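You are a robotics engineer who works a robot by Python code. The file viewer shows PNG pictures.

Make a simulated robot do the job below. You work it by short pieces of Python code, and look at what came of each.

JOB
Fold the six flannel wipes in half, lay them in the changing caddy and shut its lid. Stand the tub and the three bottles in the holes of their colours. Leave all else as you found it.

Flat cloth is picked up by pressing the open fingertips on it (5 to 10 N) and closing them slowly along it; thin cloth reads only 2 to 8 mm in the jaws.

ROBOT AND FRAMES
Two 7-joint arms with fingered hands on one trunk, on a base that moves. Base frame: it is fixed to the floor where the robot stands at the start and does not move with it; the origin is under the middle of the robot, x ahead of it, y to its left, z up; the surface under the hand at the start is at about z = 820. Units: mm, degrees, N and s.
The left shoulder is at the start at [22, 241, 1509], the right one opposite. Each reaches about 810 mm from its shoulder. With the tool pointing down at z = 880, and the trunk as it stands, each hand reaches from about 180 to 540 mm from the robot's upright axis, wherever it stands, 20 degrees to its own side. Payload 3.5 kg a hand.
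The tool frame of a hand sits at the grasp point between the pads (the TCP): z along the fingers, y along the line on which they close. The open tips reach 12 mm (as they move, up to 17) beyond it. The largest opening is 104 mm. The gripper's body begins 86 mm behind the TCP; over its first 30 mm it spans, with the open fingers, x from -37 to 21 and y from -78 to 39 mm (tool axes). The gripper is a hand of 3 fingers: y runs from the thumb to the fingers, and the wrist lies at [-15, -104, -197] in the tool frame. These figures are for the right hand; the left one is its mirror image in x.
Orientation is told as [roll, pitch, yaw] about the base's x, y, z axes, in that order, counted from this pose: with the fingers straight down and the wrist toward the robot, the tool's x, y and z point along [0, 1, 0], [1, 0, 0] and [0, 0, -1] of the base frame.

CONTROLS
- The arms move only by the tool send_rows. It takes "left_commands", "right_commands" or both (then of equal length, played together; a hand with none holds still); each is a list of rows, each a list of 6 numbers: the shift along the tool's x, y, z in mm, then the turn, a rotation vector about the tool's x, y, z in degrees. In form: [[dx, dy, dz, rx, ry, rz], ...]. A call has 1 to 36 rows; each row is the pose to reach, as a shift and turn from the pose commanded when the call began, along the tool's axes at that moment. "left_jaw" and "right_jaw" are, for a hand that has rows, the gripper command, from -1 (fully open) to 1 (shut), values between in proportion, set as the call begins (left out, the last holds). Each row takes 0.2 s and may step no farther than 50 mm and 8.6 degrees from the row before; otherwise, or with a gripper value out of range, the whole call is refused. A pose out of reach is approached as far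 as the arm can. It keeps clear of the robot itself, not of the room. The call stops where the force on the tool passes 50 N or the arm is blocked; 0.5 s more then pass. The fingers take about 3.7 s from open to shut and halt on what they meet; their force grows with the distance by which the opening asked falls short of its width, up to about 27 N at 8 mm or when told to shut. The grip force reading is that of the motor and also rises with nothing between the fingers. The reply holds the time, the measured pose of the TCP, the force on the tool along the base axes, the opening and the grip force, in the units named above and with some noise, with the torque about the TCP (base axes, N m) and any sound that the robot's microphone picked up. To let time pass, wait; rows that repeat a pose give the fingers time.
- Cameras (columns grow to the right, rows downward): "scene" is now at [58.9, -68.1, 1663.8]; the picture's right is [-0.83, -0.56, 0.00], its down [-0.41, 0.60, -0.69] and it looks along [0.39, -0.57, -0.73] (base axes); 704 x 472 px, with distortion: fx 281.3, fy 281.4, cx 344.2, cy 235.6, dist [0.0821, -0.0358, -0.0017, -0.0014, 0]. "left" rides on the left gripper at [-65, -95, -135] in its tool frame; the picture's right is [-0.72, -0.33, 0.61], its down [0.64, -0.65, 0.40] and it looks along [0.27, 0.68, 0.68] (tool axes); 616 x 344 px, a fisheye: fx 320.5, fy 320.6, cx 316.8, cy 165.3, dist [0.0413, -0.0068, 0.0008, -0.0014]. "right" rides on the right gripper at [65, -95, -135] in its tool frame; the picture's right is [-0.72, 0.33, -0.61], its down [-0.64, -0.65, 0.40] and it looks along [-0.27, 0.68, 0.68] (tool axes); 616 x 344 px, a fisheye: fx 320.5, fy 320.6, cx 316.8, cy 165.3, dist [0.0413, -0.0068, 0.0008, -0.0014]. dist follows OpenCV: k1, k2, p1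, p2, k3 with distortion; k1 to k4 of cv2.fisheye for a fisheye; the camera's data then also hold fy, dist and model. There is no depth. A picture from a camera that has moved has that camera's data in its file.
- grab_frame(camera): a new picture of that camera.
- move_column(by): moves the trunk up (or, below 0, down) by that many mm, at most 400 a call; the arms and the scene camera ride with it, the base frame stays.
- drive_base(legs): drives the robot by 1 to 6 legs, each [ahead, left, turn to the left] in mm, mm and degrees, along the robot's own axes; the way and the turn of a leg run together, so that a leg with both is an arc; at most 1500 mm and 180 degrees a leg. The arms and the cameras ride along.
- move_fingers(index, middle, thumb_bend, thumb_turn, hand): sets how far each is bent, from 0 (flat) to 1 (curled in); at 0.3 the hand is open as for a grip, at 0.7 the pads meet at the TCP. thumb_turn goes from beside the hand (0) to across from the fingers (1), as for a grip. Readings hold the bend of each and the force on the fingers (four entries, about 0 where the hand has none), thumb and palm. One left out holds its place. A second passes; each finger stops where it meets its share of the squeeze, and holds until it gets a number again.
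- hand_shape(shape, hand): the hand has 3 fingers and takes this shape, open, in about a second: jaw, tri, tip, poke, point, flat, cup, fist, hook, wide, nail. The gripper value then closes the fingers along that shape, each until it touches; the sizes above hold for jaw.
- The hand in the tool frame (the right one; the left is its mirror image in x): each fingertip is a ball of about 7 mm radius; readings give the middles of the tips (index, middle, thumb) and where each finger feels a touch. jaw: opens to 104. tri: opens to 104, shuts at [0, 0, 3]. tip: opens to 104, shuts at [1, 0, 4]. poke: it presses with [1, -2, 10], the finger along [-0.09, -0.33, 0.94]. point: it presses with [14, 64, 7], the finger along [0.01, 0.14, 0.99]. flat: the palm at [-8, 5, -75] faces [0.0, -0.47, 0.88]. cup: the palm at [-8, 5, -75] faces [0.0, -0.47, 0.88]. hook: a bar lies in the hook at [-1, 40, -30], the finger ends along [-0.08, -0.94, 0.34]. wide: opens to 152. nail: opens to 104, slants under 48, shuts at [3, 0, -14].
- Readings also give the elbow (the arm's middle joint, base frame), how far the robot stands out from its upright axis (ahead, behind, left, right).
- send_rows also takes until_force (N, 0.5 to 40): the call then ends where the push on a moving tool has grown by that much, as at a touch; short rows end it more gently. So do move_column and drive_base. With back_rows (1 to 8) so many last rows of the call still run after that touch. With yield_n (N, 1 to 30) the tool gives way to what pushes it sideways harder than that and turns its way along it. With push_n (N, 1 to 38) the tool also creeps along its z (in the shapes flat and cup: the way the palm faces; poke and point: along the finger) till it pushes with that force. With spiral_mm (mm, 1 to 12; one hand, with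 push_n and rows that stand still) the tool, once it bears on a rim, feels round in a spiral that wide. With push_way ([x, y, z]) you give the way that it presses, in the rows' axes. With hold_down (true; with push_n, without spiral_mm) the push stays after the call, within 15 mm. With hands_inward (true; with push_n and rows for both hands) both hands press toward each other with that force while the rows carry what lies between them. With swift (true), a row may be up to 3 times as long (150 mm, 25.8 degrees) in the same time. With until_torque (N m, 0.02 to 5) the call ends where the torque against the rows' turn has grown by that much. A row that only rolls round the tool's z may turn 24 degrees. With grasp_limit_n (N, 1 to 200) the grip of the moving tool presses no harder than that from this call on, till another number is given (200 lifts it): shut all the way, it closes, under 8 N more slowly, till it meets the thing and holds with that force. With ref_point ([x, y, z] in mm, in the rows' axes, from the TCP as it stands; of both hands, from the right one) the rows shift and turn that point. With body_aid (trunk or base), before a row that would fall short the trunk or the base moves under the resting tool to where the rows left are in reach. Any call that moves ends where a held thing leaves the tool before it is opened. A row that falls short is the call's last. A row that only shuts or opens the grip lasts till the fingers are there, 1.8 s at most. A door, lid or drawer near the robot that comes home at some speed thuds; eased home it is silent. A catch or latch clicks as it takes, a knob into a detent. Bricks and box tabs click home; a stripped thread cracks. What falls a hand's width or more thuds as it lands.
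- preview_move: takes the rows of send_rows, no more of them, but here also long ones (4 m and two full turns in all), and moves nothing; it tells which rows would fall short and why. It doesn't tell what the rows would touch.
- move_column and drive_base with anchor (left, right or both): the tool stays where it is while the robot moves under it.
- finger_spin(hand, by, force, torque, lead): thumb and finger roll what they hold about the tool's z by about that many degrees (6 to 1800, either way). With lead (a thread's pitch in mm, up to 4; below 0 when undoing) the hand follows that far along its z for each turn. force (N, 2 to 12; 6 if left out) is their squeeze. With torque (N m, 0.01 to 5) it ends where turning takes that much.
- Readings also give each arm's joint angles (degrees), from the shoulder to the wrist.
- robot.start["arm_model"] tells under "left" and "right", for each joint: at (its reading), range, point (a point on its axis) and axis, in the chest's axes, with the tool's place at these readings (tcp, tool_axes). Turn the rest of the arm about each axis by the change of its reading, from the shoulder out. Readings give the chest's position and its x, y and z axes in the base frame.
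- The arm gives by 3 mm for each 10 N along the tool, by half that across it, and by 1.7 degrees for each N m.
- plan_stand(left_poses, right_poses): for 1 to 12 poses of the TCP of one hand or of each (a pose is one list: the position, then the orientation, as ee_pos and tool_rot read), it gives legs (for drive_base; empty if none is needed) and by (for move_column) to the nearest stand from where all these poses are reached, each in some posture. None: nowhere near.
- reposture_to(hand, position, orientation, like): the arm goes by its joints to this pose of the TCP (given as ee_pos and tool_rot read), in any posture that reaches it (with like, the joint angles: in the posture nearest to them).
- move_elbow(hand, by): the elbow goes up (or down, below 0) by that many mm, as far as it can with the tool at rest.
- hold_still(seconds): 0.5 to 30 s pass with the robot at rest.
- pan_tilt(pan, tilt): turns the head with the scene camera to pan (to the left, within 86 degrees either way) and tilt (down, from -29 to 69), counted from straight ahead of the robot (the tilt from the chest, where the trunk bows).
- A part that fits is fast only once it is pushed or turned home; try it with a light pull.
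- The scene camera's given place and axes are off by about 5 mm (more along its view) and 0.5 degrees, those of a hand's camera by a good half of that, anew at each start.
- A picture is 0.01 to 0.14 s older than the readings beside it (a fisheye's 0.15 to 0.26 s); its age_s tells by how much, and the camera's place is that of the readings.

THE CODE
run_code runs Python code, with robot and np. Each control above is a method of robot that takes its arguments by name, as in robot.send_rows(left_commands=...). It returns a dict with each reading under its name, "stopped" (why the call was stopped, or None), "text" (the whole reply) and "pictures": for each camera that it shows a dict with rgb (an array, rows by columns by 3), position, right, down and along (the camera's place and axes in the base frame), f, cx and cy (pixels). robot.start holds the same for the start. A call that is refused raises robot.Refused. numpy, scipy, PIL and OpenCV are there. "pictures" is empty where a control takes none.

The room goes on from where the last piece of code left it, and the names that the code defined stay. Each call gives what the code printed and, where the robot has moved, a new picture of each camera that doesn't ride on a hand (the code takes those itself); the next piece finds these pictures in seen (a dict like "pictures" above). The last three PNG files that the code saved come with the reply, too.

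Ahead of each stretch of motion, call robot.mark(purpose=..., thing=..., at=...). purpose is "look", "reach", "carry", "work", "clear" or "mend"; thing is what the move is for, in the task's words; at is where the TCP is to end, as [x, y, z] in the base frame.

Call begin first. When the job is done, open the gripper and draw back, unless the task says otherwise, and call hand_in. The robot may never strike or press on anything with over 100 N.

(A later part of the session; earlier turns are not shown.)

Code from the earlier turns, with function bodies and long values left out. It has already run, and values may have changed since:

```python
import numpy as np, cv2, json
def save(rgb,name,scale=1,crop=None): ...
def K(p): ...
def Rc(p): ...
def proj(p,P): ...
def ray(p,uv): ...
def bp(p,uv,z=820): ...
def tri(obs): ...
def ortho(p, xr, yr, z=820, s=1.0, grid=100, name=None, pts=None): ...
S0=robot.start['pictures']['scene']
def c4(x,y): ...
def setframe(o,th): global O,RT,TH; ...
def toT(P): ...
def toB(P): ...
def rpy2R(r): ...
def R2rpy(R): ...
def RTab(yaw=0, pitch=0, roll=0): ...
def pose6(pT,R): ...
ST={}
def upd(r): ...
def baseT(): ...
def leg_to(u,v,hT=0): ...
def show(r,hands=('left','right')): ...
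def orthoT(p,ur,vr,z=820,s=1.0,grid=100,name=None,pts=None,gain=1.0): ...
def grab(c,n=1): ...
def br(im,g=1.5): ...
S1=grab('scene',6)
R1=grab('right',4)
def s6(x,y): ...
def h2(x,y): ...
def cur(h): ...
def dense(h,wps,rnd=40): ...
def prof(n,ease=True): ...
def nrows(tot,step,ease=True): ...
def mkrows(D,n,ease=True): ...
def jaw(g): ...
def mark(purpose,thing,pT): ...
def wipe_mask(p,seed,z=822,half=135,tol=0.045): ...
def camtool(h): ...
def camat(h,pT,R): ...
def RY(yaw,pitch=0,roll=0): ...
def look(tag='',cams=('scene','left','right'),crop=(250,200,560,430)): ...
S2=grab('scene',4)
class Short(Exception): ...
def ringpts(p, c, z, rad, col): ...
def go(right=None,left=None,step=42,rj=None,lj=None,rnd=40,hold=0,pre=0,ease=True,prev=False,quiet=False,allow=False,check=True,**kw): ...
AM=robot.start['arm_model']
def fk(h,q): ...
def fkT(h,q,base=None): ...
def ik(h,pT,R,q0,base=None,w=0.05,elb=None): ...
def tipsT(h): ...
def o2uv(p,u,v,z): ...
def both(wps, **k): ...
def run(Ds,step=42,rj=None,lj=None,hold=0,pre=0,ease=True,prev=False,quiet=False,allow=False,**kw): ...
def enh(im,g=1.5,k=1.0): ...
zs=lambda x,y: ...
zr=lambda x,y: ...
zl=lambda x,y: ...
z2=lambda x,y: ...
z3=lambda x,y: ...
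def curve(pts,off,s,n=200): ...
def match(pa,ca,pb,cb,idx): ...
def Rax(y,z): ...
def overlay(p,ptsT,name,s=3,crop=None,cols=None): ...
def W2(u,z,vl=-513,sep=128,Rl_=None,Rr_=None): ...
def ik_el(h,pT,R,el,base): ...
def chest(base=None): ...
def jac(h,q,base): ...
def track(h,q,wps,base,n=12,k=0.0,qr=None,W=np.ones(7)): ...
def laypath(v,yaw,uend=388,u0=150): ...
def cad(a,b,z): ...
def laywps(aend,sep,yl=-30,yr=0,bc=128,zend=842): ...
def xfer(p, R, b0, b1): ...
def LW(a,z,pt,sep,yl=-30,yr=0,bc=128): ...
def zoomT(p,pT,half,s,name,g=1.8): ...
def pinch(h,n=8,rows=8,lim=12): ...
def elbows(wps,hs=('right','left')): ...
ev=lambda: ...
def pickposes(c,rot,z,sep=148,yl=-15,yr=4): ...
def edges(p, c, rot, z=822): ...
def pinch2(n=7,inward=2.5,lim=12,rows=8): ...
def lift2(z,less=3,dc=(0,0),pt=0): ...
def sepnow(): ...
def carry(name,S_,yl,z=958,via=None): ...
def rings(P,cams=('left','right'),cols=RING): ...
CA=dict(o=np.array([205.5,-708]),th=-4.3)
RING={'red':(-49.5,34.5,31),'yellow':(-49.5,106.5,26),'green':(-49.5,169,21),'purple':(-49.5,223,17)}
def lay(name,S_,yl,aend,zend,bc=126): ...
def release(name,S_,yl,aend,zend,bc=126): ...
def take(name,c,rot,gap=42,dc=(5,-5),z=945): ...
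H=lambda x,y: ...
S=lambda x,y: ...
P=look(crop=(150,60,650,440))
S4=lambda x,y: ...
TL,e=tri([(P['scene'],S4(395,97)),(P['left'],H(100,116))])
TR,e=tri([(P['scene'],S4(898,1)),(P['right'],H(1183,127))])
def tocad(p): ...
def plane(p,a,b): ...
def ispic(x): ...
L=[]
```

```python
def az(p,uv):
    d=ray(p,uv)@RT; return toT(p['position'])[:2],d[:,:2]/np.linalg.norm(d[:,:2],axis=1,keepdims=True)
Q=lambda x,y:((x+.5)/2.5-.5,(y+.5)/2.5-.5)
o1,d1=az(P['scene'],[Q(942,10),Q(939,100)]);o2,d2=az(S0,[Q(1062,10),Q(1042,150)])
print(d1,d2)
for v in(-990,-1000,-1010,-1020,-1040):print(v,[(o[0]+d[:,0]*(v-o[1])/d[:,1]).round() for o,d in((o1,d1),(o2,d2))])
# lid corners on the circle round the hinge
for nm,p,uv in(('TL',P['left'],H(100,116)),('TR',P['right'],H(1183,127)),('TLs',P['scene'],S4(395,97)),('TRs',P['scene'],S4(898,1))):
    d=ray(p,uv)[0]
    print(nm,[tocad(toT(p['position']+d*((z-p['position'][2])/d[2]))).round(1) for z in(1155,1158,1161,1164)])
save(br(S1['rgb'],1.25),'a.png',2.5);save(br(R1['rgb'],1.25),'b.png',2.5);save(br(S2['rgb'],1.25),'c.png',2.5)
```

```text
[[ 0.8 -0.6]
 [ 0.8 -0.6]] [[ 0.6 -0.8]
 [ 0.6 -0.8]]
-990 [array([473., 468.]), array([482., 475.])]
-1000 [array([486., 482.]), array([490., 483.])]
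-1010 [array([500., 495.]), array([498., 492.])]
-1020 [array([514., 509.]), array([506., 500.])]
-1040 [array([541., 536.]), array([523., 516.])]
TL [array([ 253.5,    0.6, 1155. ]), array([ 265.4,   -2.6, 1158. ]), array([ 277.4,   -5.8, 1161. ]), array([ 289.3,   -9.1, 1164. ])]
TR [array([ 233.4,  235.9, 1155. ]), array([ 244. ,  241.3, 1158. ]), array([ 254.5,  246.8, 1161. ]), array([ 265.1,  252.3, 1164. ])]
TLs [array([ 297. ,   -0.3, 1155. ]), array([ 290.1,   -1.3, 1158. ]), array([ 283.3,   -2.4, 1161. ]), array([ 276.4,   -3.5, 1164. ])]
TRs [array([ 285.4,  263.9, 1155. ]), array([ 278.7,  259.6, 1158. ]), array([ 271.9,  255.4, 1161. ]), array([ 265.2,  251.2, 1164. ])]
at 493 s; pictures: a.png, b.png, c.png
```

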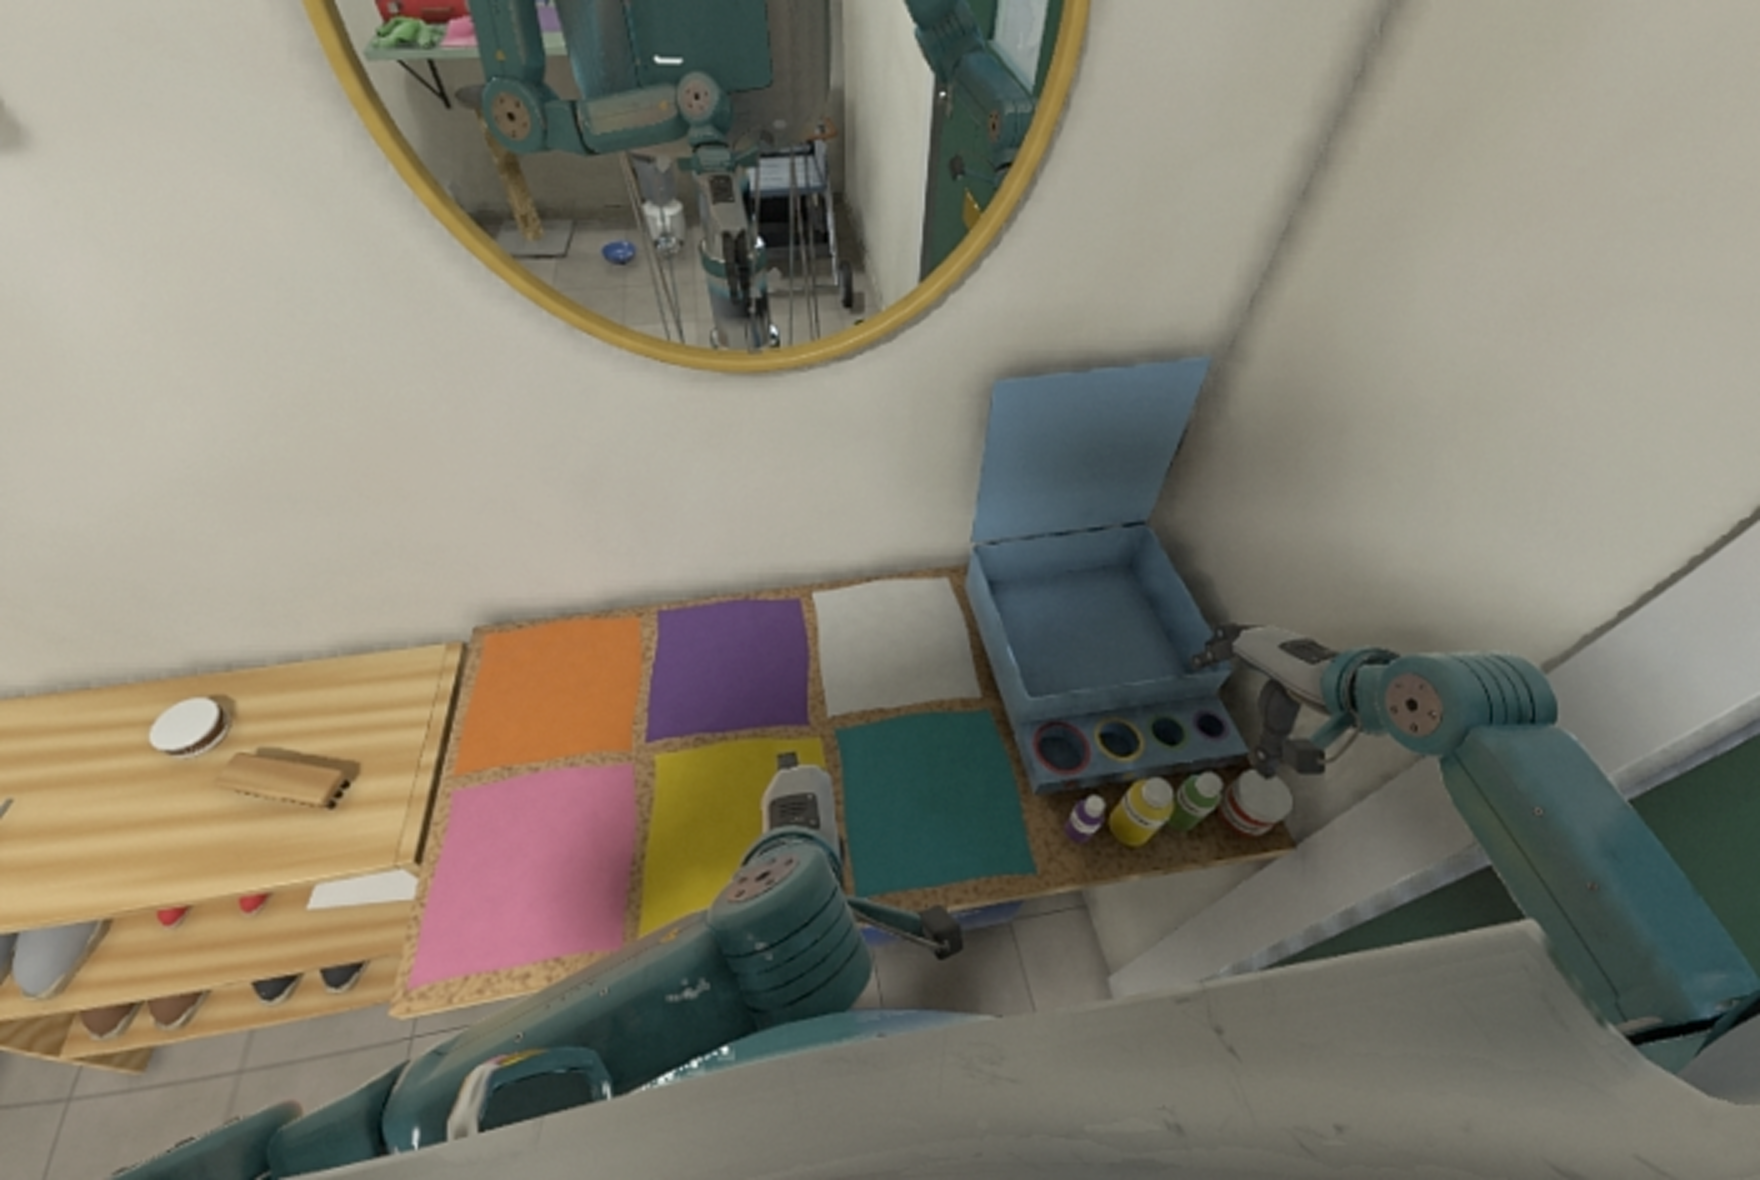

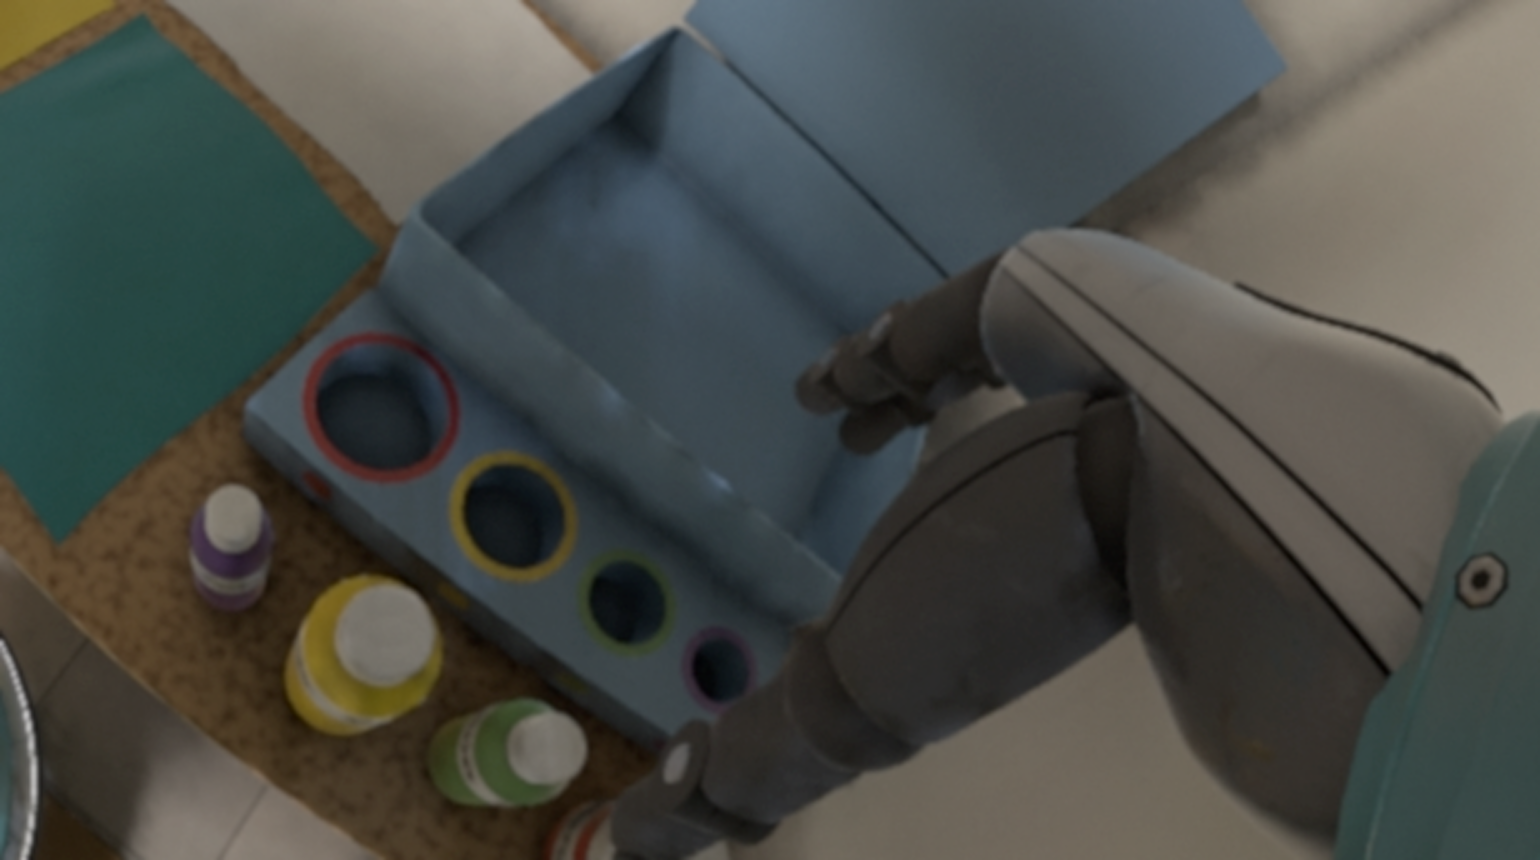

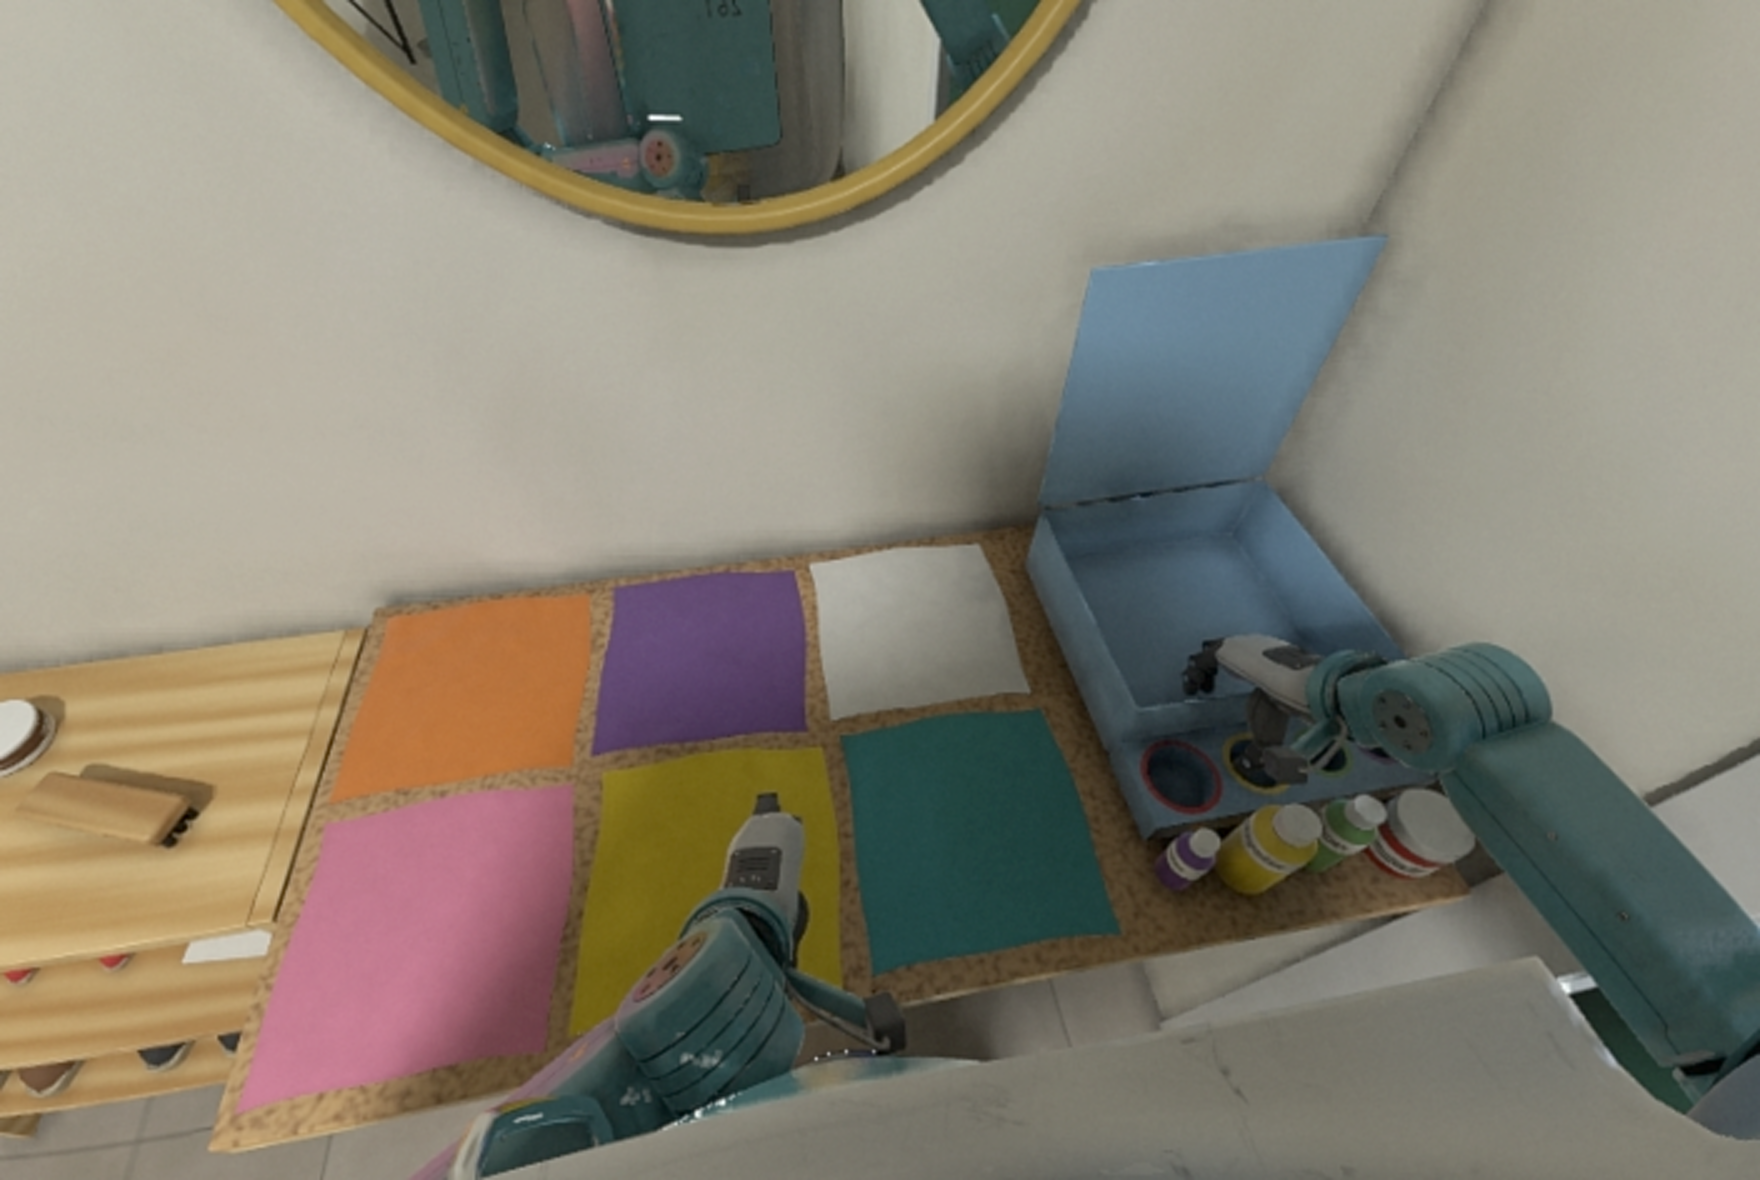

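```python
print(ST['right_fingertips'],ST['right_finger_gap'],ST['chest position'])
for base in ([-180,-440,-21.3,1400],[-180,-440,-21.3,1360]):
    print(base,'shoulder',fkT('right',ST['right_joint angles'],base)[2][1])
    W=[(cad(255,120,1175),RY(-8,-48)),(cad(170,120,1125),RY(-8,-45)),(cad(60,120,1030),RY(-8,-38)),(cad(12,120,907),RY(-8,-32)),
       ([59,-740,960],RY(-20)),([59,-740,897],RY(-20)),([138,-927,950],RY(-25)),([138,-927,900],RY(-25)),([59,-863,905],RY(-25)),([52,-933,876],RY(-25)),([52,-933,960],RY(-25)),([154,-739,920],RY(-70)),([154,-739,879],RY(-70)),([56,-800,920],RY(-25))]
    for (q,el),w in zip(track('right',ST['right_joint angles'],W,base,n=8),W): print(np.round(w[0]),q.round(),el.round())
    for q,el in track('left',ST['left_joint angles'],[([170,-450,960],RY(-90))],base): print('left',q.round(),el.round())
```

```text
[[5.5, 23.9, 4.4], [-10.7, 23.9, 4.8], [0.4, -25.9, 2.7]] 35.1 [104.8, -735.8, 1260.6]
[-180, -440, -21.3, 1400] shoulder [-231.4 -679.2 1400. ]
[ 451. -847. 1175.] [ 41.   6. -15.  66.  19. -19.  -5.] [ -38. -779. 1189.]
[ 366. -840. 1125.] [ 23.  10. -12.  87.  18. -25.  -3.] [-117. -774. 1136.]
[ 256. -832. 1030.] [  2.  16. -10.  99.  19. -23.  -2.] [-222. -767. 1110.]
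[ 208. -829.  907.] [ -2.  19. -16.  82.  22.  -7.  -4.] [-245. -769. 1111.]
[  59 -740  960] [-22.  -3.  -5. 127.  -5. -69.   1.] [-307. -633. 1110.]
[  59 -740  897] [-23.  -2.  -5. 115.  -5. -55.   2.] [-311. -634. 1111.]
[ 138 -927  950] [  5.  13.   8.  97.  14. -66.  -2.] [-207. -764. 1110.]
[ 138 -927  900] [  5.  12.   7.  87.  14. -57.  -4.] [-206. -758. 1109.]
[  59 -863  905] [-14.   8.   8. 109.  10. -58.  -1.] [-291. -704. 1104.]
[  52 -933  876] [-10.  16.  11.  95.  22. -51.  -7.] [-283. -754. 1111.]
[  52 -933  960] [-10.  19.  14. 111.  23. -67.  -2.] [-290. -767. 1116.]
[ 154 -739  920] [ -2. -27.  -3.  93. -56. -69.  54.] [-162. -560. 1130.]
[ 154 -739  879] [ -1. -24.  -1.  85. -56. -64.  61.] [-161. -572. 1125.]
[  56 -800  920] [-19.   8.  -2. 118.   0. -61.  10.] [-313. -689. 1108.]
left [ 43.  51. -84. 115.  51. -38.  -2.] [ 159.  -82. 1248.]
[-180, -440, -21.3, 1360] shoulder [-231.4 -679.2 1360. ]
[ 451. -847. 1175.] [ 42.   6. -14.  70.  17. -26.  -3.] [ -31. -781. 1157.]
[ 366. -840. 1125.] [ 25.  10. -12.  92.  16. -32.  -1.] [-109. -779. 1102.]
[ 256. -832. 1030.] [  3.  17.  -9. 106.  18. -31.  -0.] [-219. -771. 1072.]
[ 208. -829.  907.] [ -4.  19. -12.  93.  20. -16.  -3.] [-255. -767. 1071.]
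[  59 -740  960] [-20.   1.  -8. 134.  -5. -78.   5.] [-301. -655. 1066.]
[  59 -740  897] [-22.   2.  -8. 123.  -5. -64.   7.] [-315. -652. 1070.]
[ 138 -927  950] [  6.  15.   7. 103.  15. -74.   1.] [-206. -778. 1075.]
[ 138 -927  900] [  5.  14.   6.  95.  14. -64.  -1.] [-211. -768. 1071.]
[  59 -863  905] [-14.  11.   7. 116.  11. -66.   2.] [-295. -718. 1066.]
[  52 -933  876] [-11.  18.  12. 103.  22. -58.  -4.] [-291. -761. 1074.]
[  52 -933  960] [ -9.  21.  15. 117.  24. -74.   1.] [-289. -781. 1081.]
[ 154 -739  920] [ -0. -21. -11. 101. -51. -81.  54.] [-167. -585. 1079.]
[ 154 -739  879] [ -1. -19. -10.  93. -50. -76.  60.] [-171. -592. 1076.]
[  56 -800  920] [-18.  13.  -4. 125.   2. -69.  15.] [-316. -716. 1071.]
left [ 43.  53. -79. 121.  53. -44.  -1.] [ 159.  -73. 1217.]
at 493 s; pictures: none, as the robot has not moved
```

```python
mark('reach','lid of the changing caddy',cad(255,120,1175))
r=robot.drive_base(legs=[leg_to(-180,-440,-21.3)]);show(r)
if r['stopped'] is None and abs(baseT()[1]+440)<15:
    r=robot.move_column(by=140);show(r)
print(ST['right_joint angles'],ST['left_joint angles'])
P=look(crop=(150,60,650,440))
```

```text
t 494.1 stopped None base [-181. -439.  -21.] chest z 1260.6 out [660.0, 240.0, 310.0, 360.0]
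  left T [ 342.1 -652.2  974.9] rpyT [  0.2  -7.9 -20. ] F [-0.4 -0.5  0.8] gap 32.8 grip 0.1 elbowT [ 190.5 -324.8 1091. ]
  right T [ 330.3 -800.6  975.3] rpyT [-0.1 -8.   0.9] F [ 0.   0.2 -0.3] gap 35.1 grip 0.1 elbowT [ -53.8 -807.5 1037. ]
t 496.4 stopped None base [-180.9 -438.6  -21. ] chest z 1400.7 out [670.0, 240.0, 300.0, 370.0]
  left T [ 342.3 -652.8 1113.9] rpyT [  0.2  -7.8 -20.1] F [-0.6 -0.2  0.4] gap 32.8 grip 0.1 elbowT [ 114.7 -357.  1196. ]
  right T [ 330.3 -800.7 1114.2] rpyT [ 0.  -7.9  0.9] F [-0.1  0.1 -0.2] gap 35.1 grip 0.1 elbowT [ -60.9 -807.7 1194. ]
[42.3, 13.5, -21.9, 82.7, 27.3, -71.6, -0.3] [43.7, -7.5, -40.1, 80.0, -8.0, -83.6, 41.7]
at 496 s; pictures: scene, s.png, left.png, right.png
```

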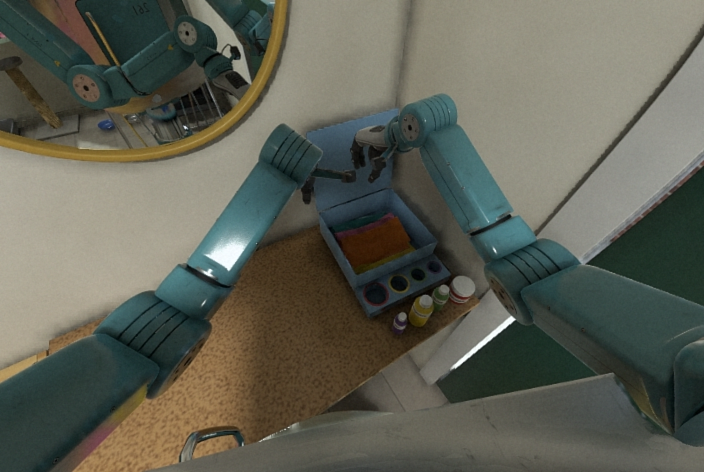

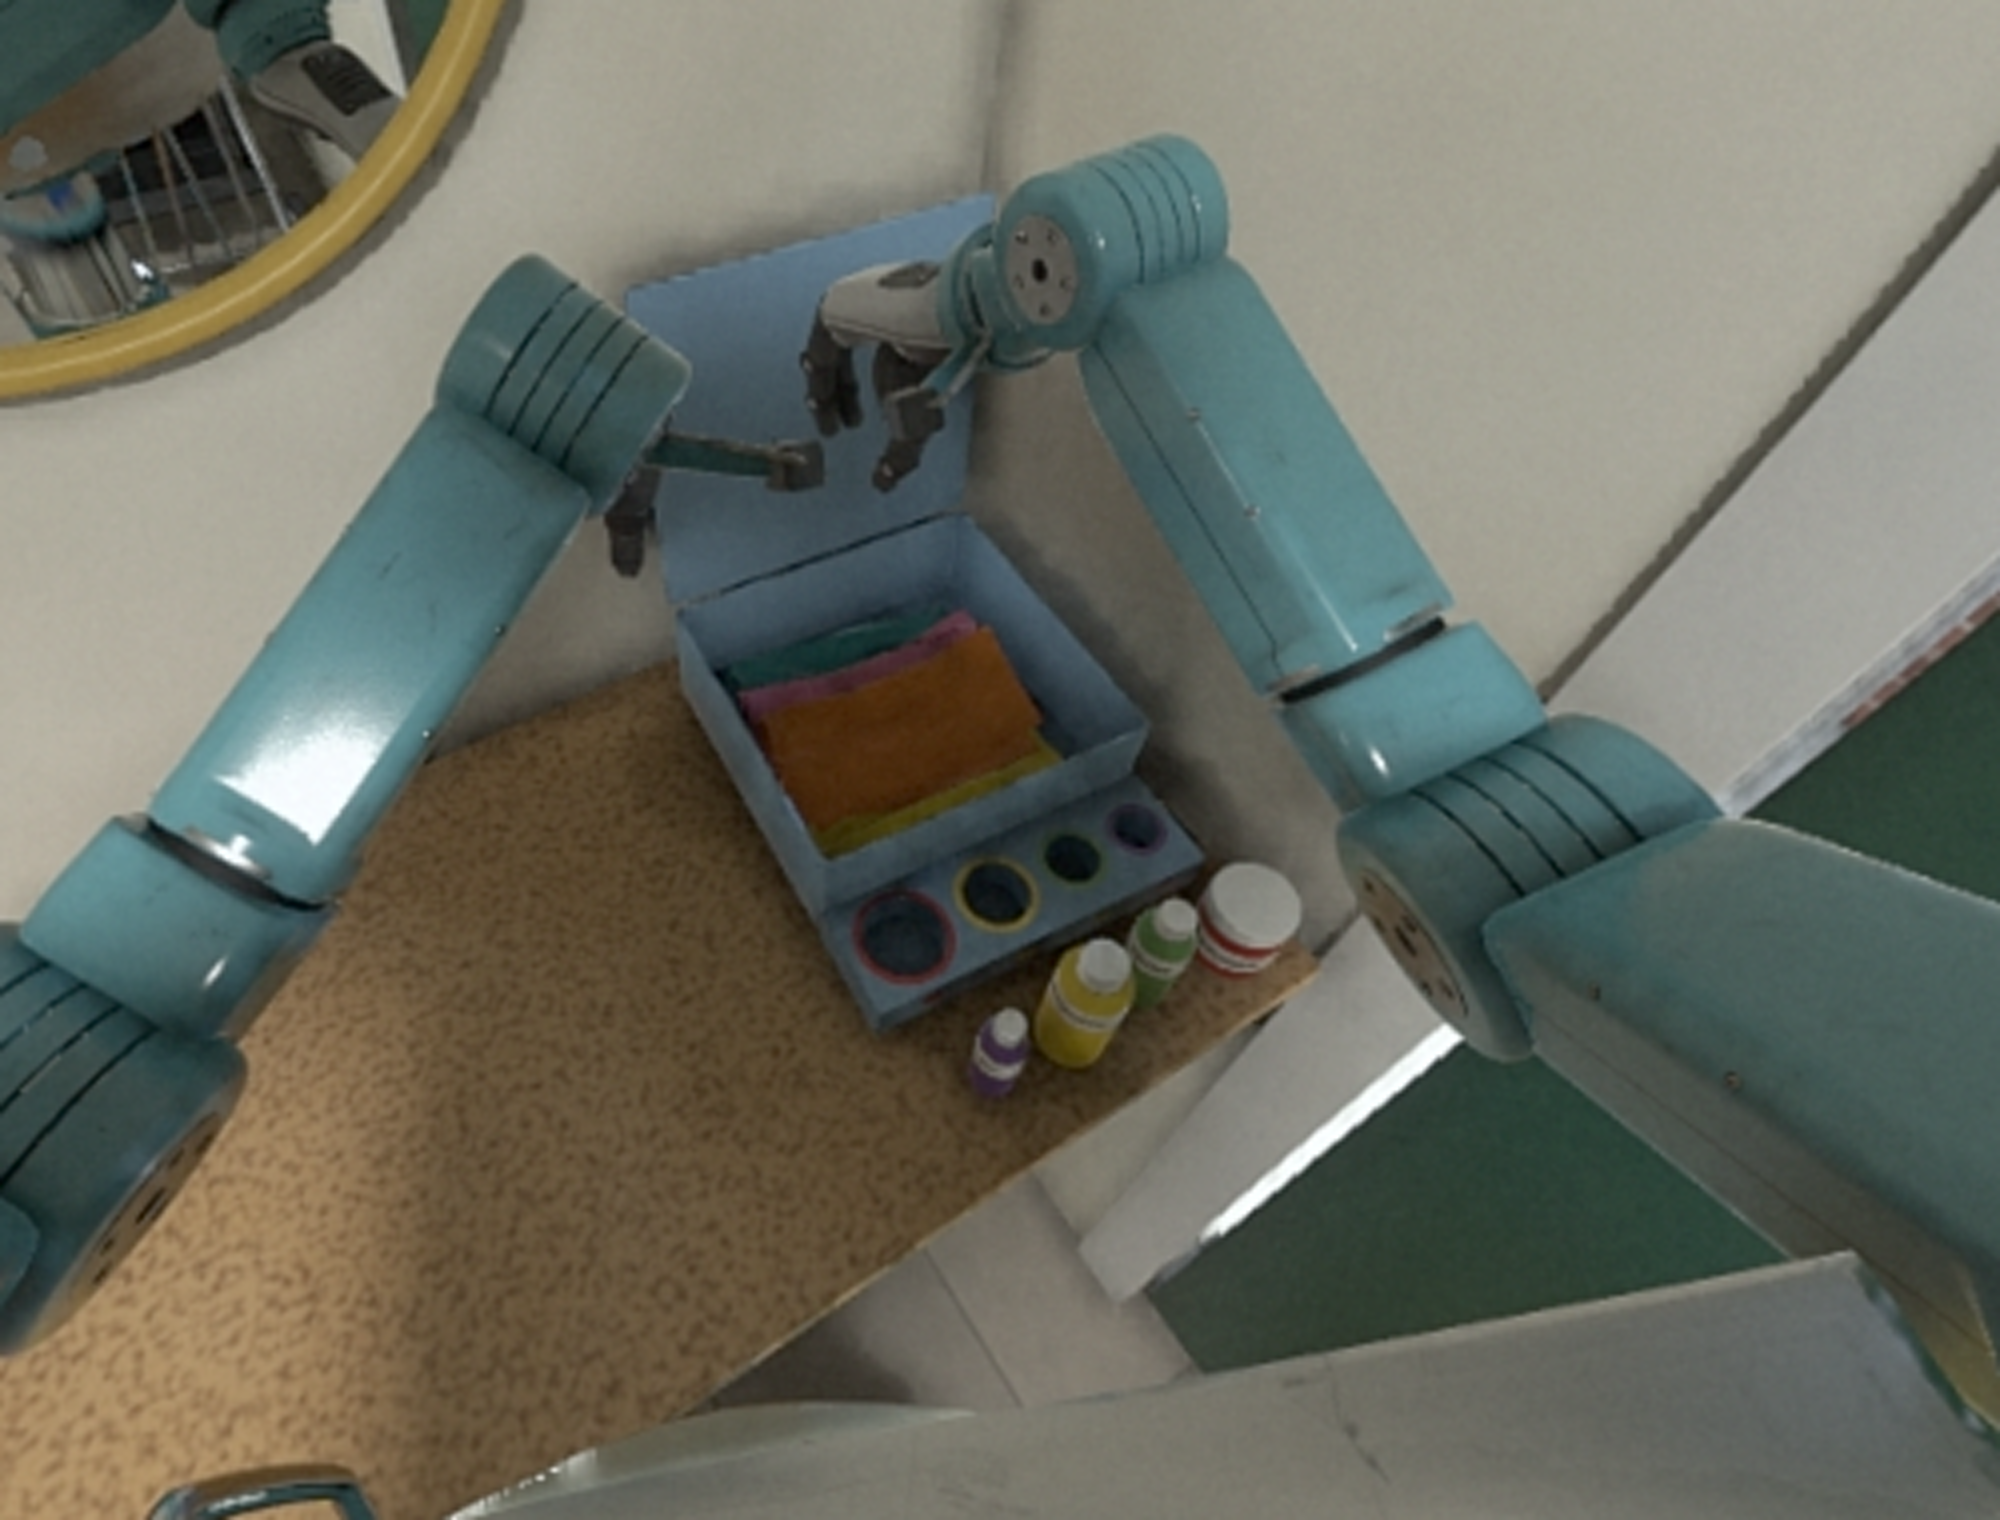

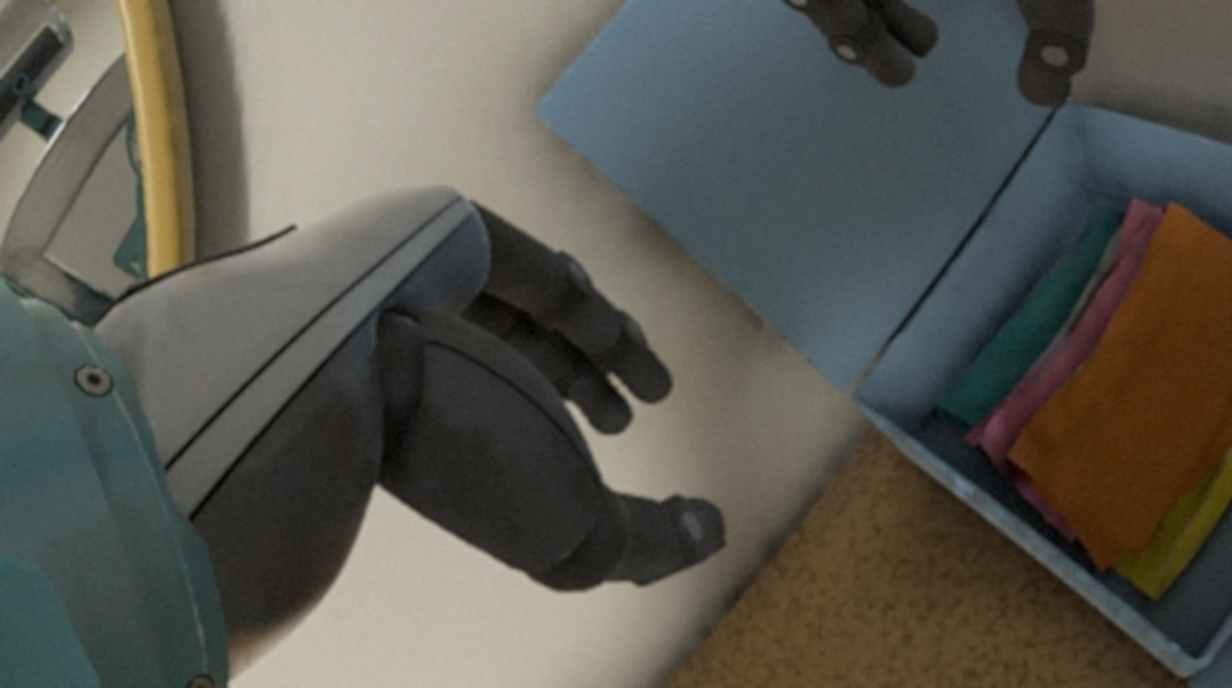

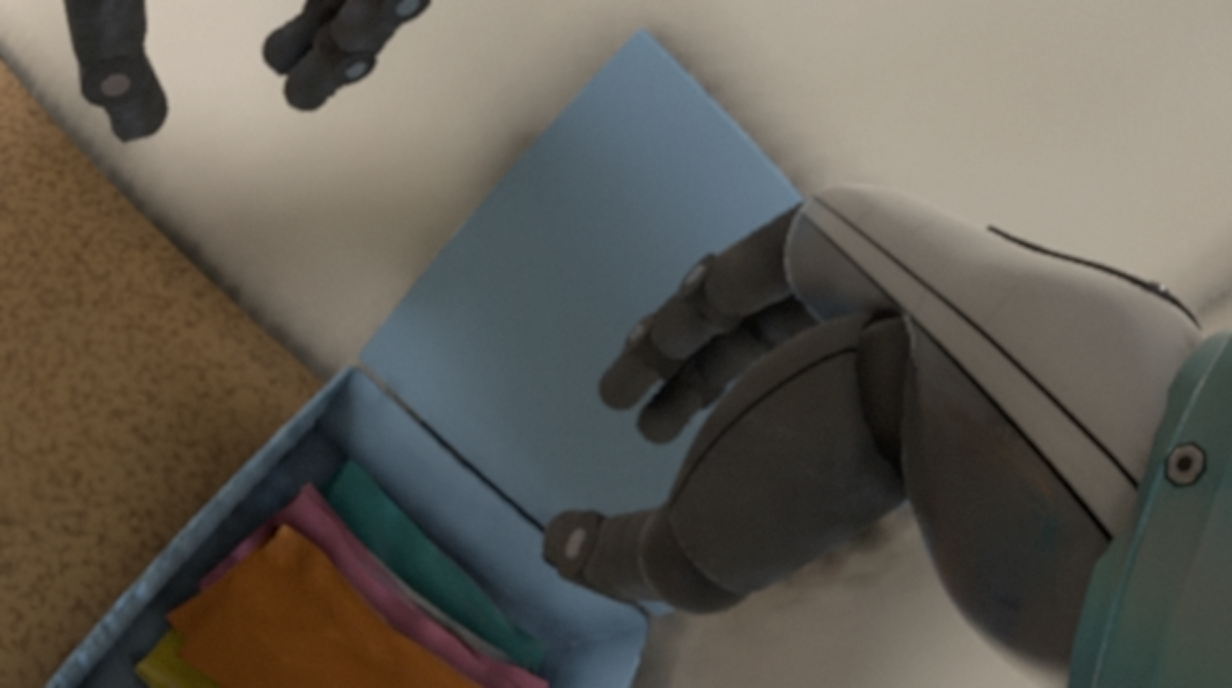

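```python
for nm,p,uv in(('TL',P['left'],H(535,112)),('TLr',P['right'],H(641,28))):
    d=ray(p,uv)[0]
    print(nm,[tocad(toT(p['position']+d*((z-p['position'][2])/d[2]))).round(1) for z in(1155,1158,1161,1164)])
for nm,a,b in(('lid bottom left',H(841,392),H(361,357)),('box back left',H(855,396),H(354,365))):
    X,e=tri([(P['left'],a),(P['right'],b)]);print(nm,tocad(toT(X)).round(1),e)
    for p,uv in((P['left'],a),(P['right'],b)): print('   ',[tocad(toT(bp(p,[uv],z)[0])).round(1) for z in(903,906,909)])
print('front left',[tocad(toT(bp(P['left'],[H(1190,678)],z)[0])).round(1) for z in(903,906,909)])
print('back right',[tocad(toT(bp(P['right'],[H(646,620)],z)[0])).round(1) for z in(903,906,909)],[tocad(toT(bp(P['left'],[H(1066,104)],z)[0])).round(1) for z in(903,906,909)])
zoomT(P['left'],cad(244,0,906),30,14,'a.png');zoomT(P['right'],cad(244,0,906),30,14,'b.png')
Plid=P
```

```text
TL [array([ 278.1,   -0.9, 1155. ]), array([ 267.8,   -2.1, 1158. ]), array([ 257.5,   -3.4, 1161. ]), array([ 247.2,   -4.7, 1164. ])]
TLr [array([ 275.7,   -7.5, 1155. ]), array([ 265.8,   -6.1, 1158. ]), array([ 255.9,   -4.8, 1161. ]), array([ 246. ,   -3.4, 1164. ])]
lid bottom left [243.1  -3.1 914.9] [2.7, 2.7]
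    [array([255.4,  -2.3, 903. ]), array([253.2,  -2.6, 906. ]), array([250.9,  -2.9, 909. ])]
    [array([248.2,  -3.7, 903. ]), array([246.1,  -3.4, 906. ]), array([243.9,  -3.1, 909. ])]
box back left [227.7  -1.4 924.2] [1.6, 1.6]
    [array([244.8,   0.7, 903. ]), array([242.7,   0.4, 906. ]), array([240.5,   0.1, 909. ])]
    [array([240.3,  -3.1, 903. ]), array([238.2,  -2.8, 906. ]), array([236.1,  -2.5, 909. ])]
front left [array([ -2.6, -10.5, 903. ]), array([ -2.5, -10.7, 906. ]), array([ -2.4, -10.9, 909. ])]
back right [array([238.6, 253.1, 903. ]), array([236.6, 251.1, 906. ]), array([234.5, 249. , 909. ])] [array([240.4, 257.1, 903. ]), array([238.3, 254.5, 906. ]), array([236.1, 251.8, 909. ])]
a.png 396 167
b.png 151 151
at 496 s; pictures: a.png, b.png
```

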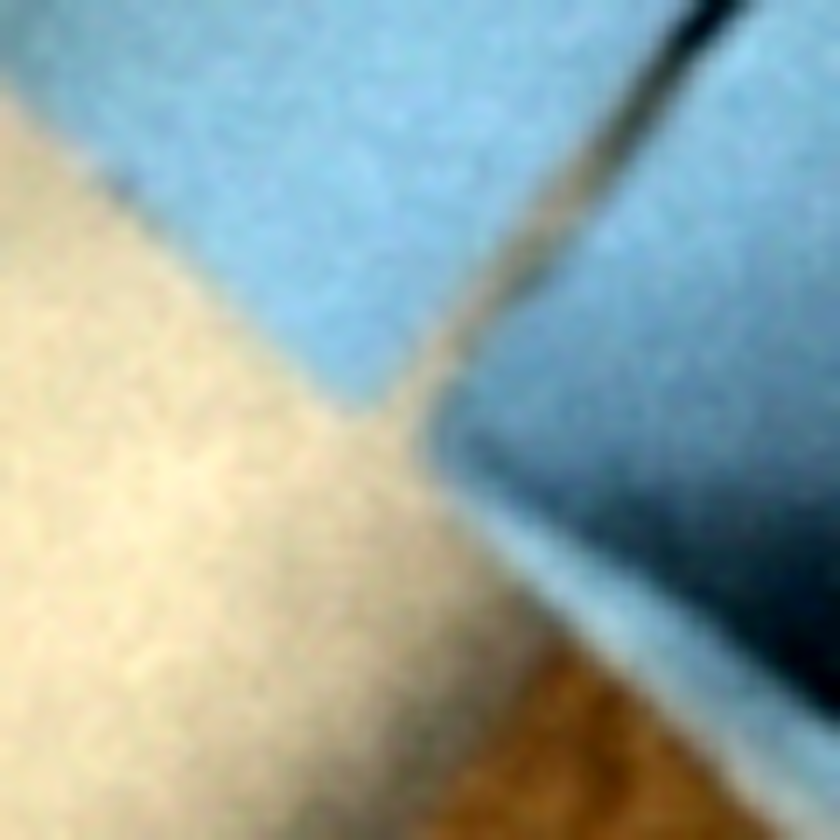

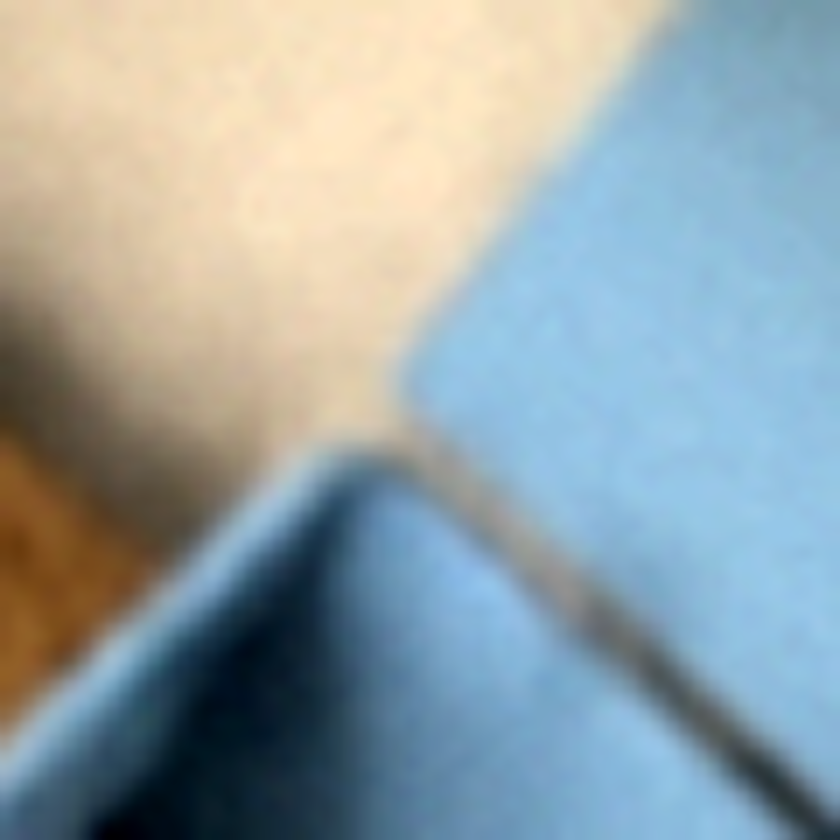

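```python
LB=125
def lidpose(at,zt,pitch,yaw=-6):
    # pose from where the thumb tip is to be (caddy frame a,z)
    R=RY(yaw,pitch);th=np.array([0.4,-28,2.7]);return cad(at,LB,zt)-RT.T@R@th,R
def lidpol(r,psi,pitch): return lidpose(244-r*np.cos(np.radians(psi)),908+r*np.sin(np.radians(psi)),pitch)
p,R=lidpose(238,1140,-45);print(p,tocad(p+RT.T@R@np.array([-2.5,27,4.5])))
mark('reach','lid of the changing caddy',p)
W=[([250,-560,1050],RY(-45,-4),cad(190,115,1165),RY(-3,-30)),([130,-450,950],RY(-70),p,R)]
elbows(W)
r=both(W,rj=jaw(40),rnd=40)
print([tocad(t).round(1) for t in tipsT('right')])
P=look(crop=(250,60,520,260))
```

```text
[ 451.2 -852.8 1161.7] [ 278.1  129.1 1177.6]
right [ 41.  13. -17.  80.  26. -48.  -3.] [ -65. -806. 1190.]
right [ 46.   9. -19.  58.  30. -18. -11.] [ -36. -791. 1207.]
left [ 24.  14. -41. 111.  11. -80.  23.] [  80. -225. 1135.]
left [  4.  38. -46. 122.  24. -58.   6.] [  25.  -80. 1151.]
t 499.0 stopped None base [-181.  -438.6  -21. ] chest z 1400.6 out [780.0, 240.0, 500.0, 350.0]
  left T [ 129.1 -449.5  950.4] rpyT [  0.2   0.1 -70. ] F [ 0.8 -0.9  1.6] gap 32.8 grip 0.1 elbowT [  47.5  -74.1 1164. ]
  right T [ 450.7 -852.9 1162.7] rpyT [ -0.1 -45.1  -6. ] F [-0.5 -1.  -2.3] gap 40.5 grip 0.1 elbowT [ -38.3 -796.4 1209. ]
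[array([ 277.4,  121. , 1179.3]), array([ 277.7,  138.4, 1178.7]), array([ 237.9,  125.1, 1140.7])]
at 499 s; pictures: scene, s.png, left.png, right.png
```

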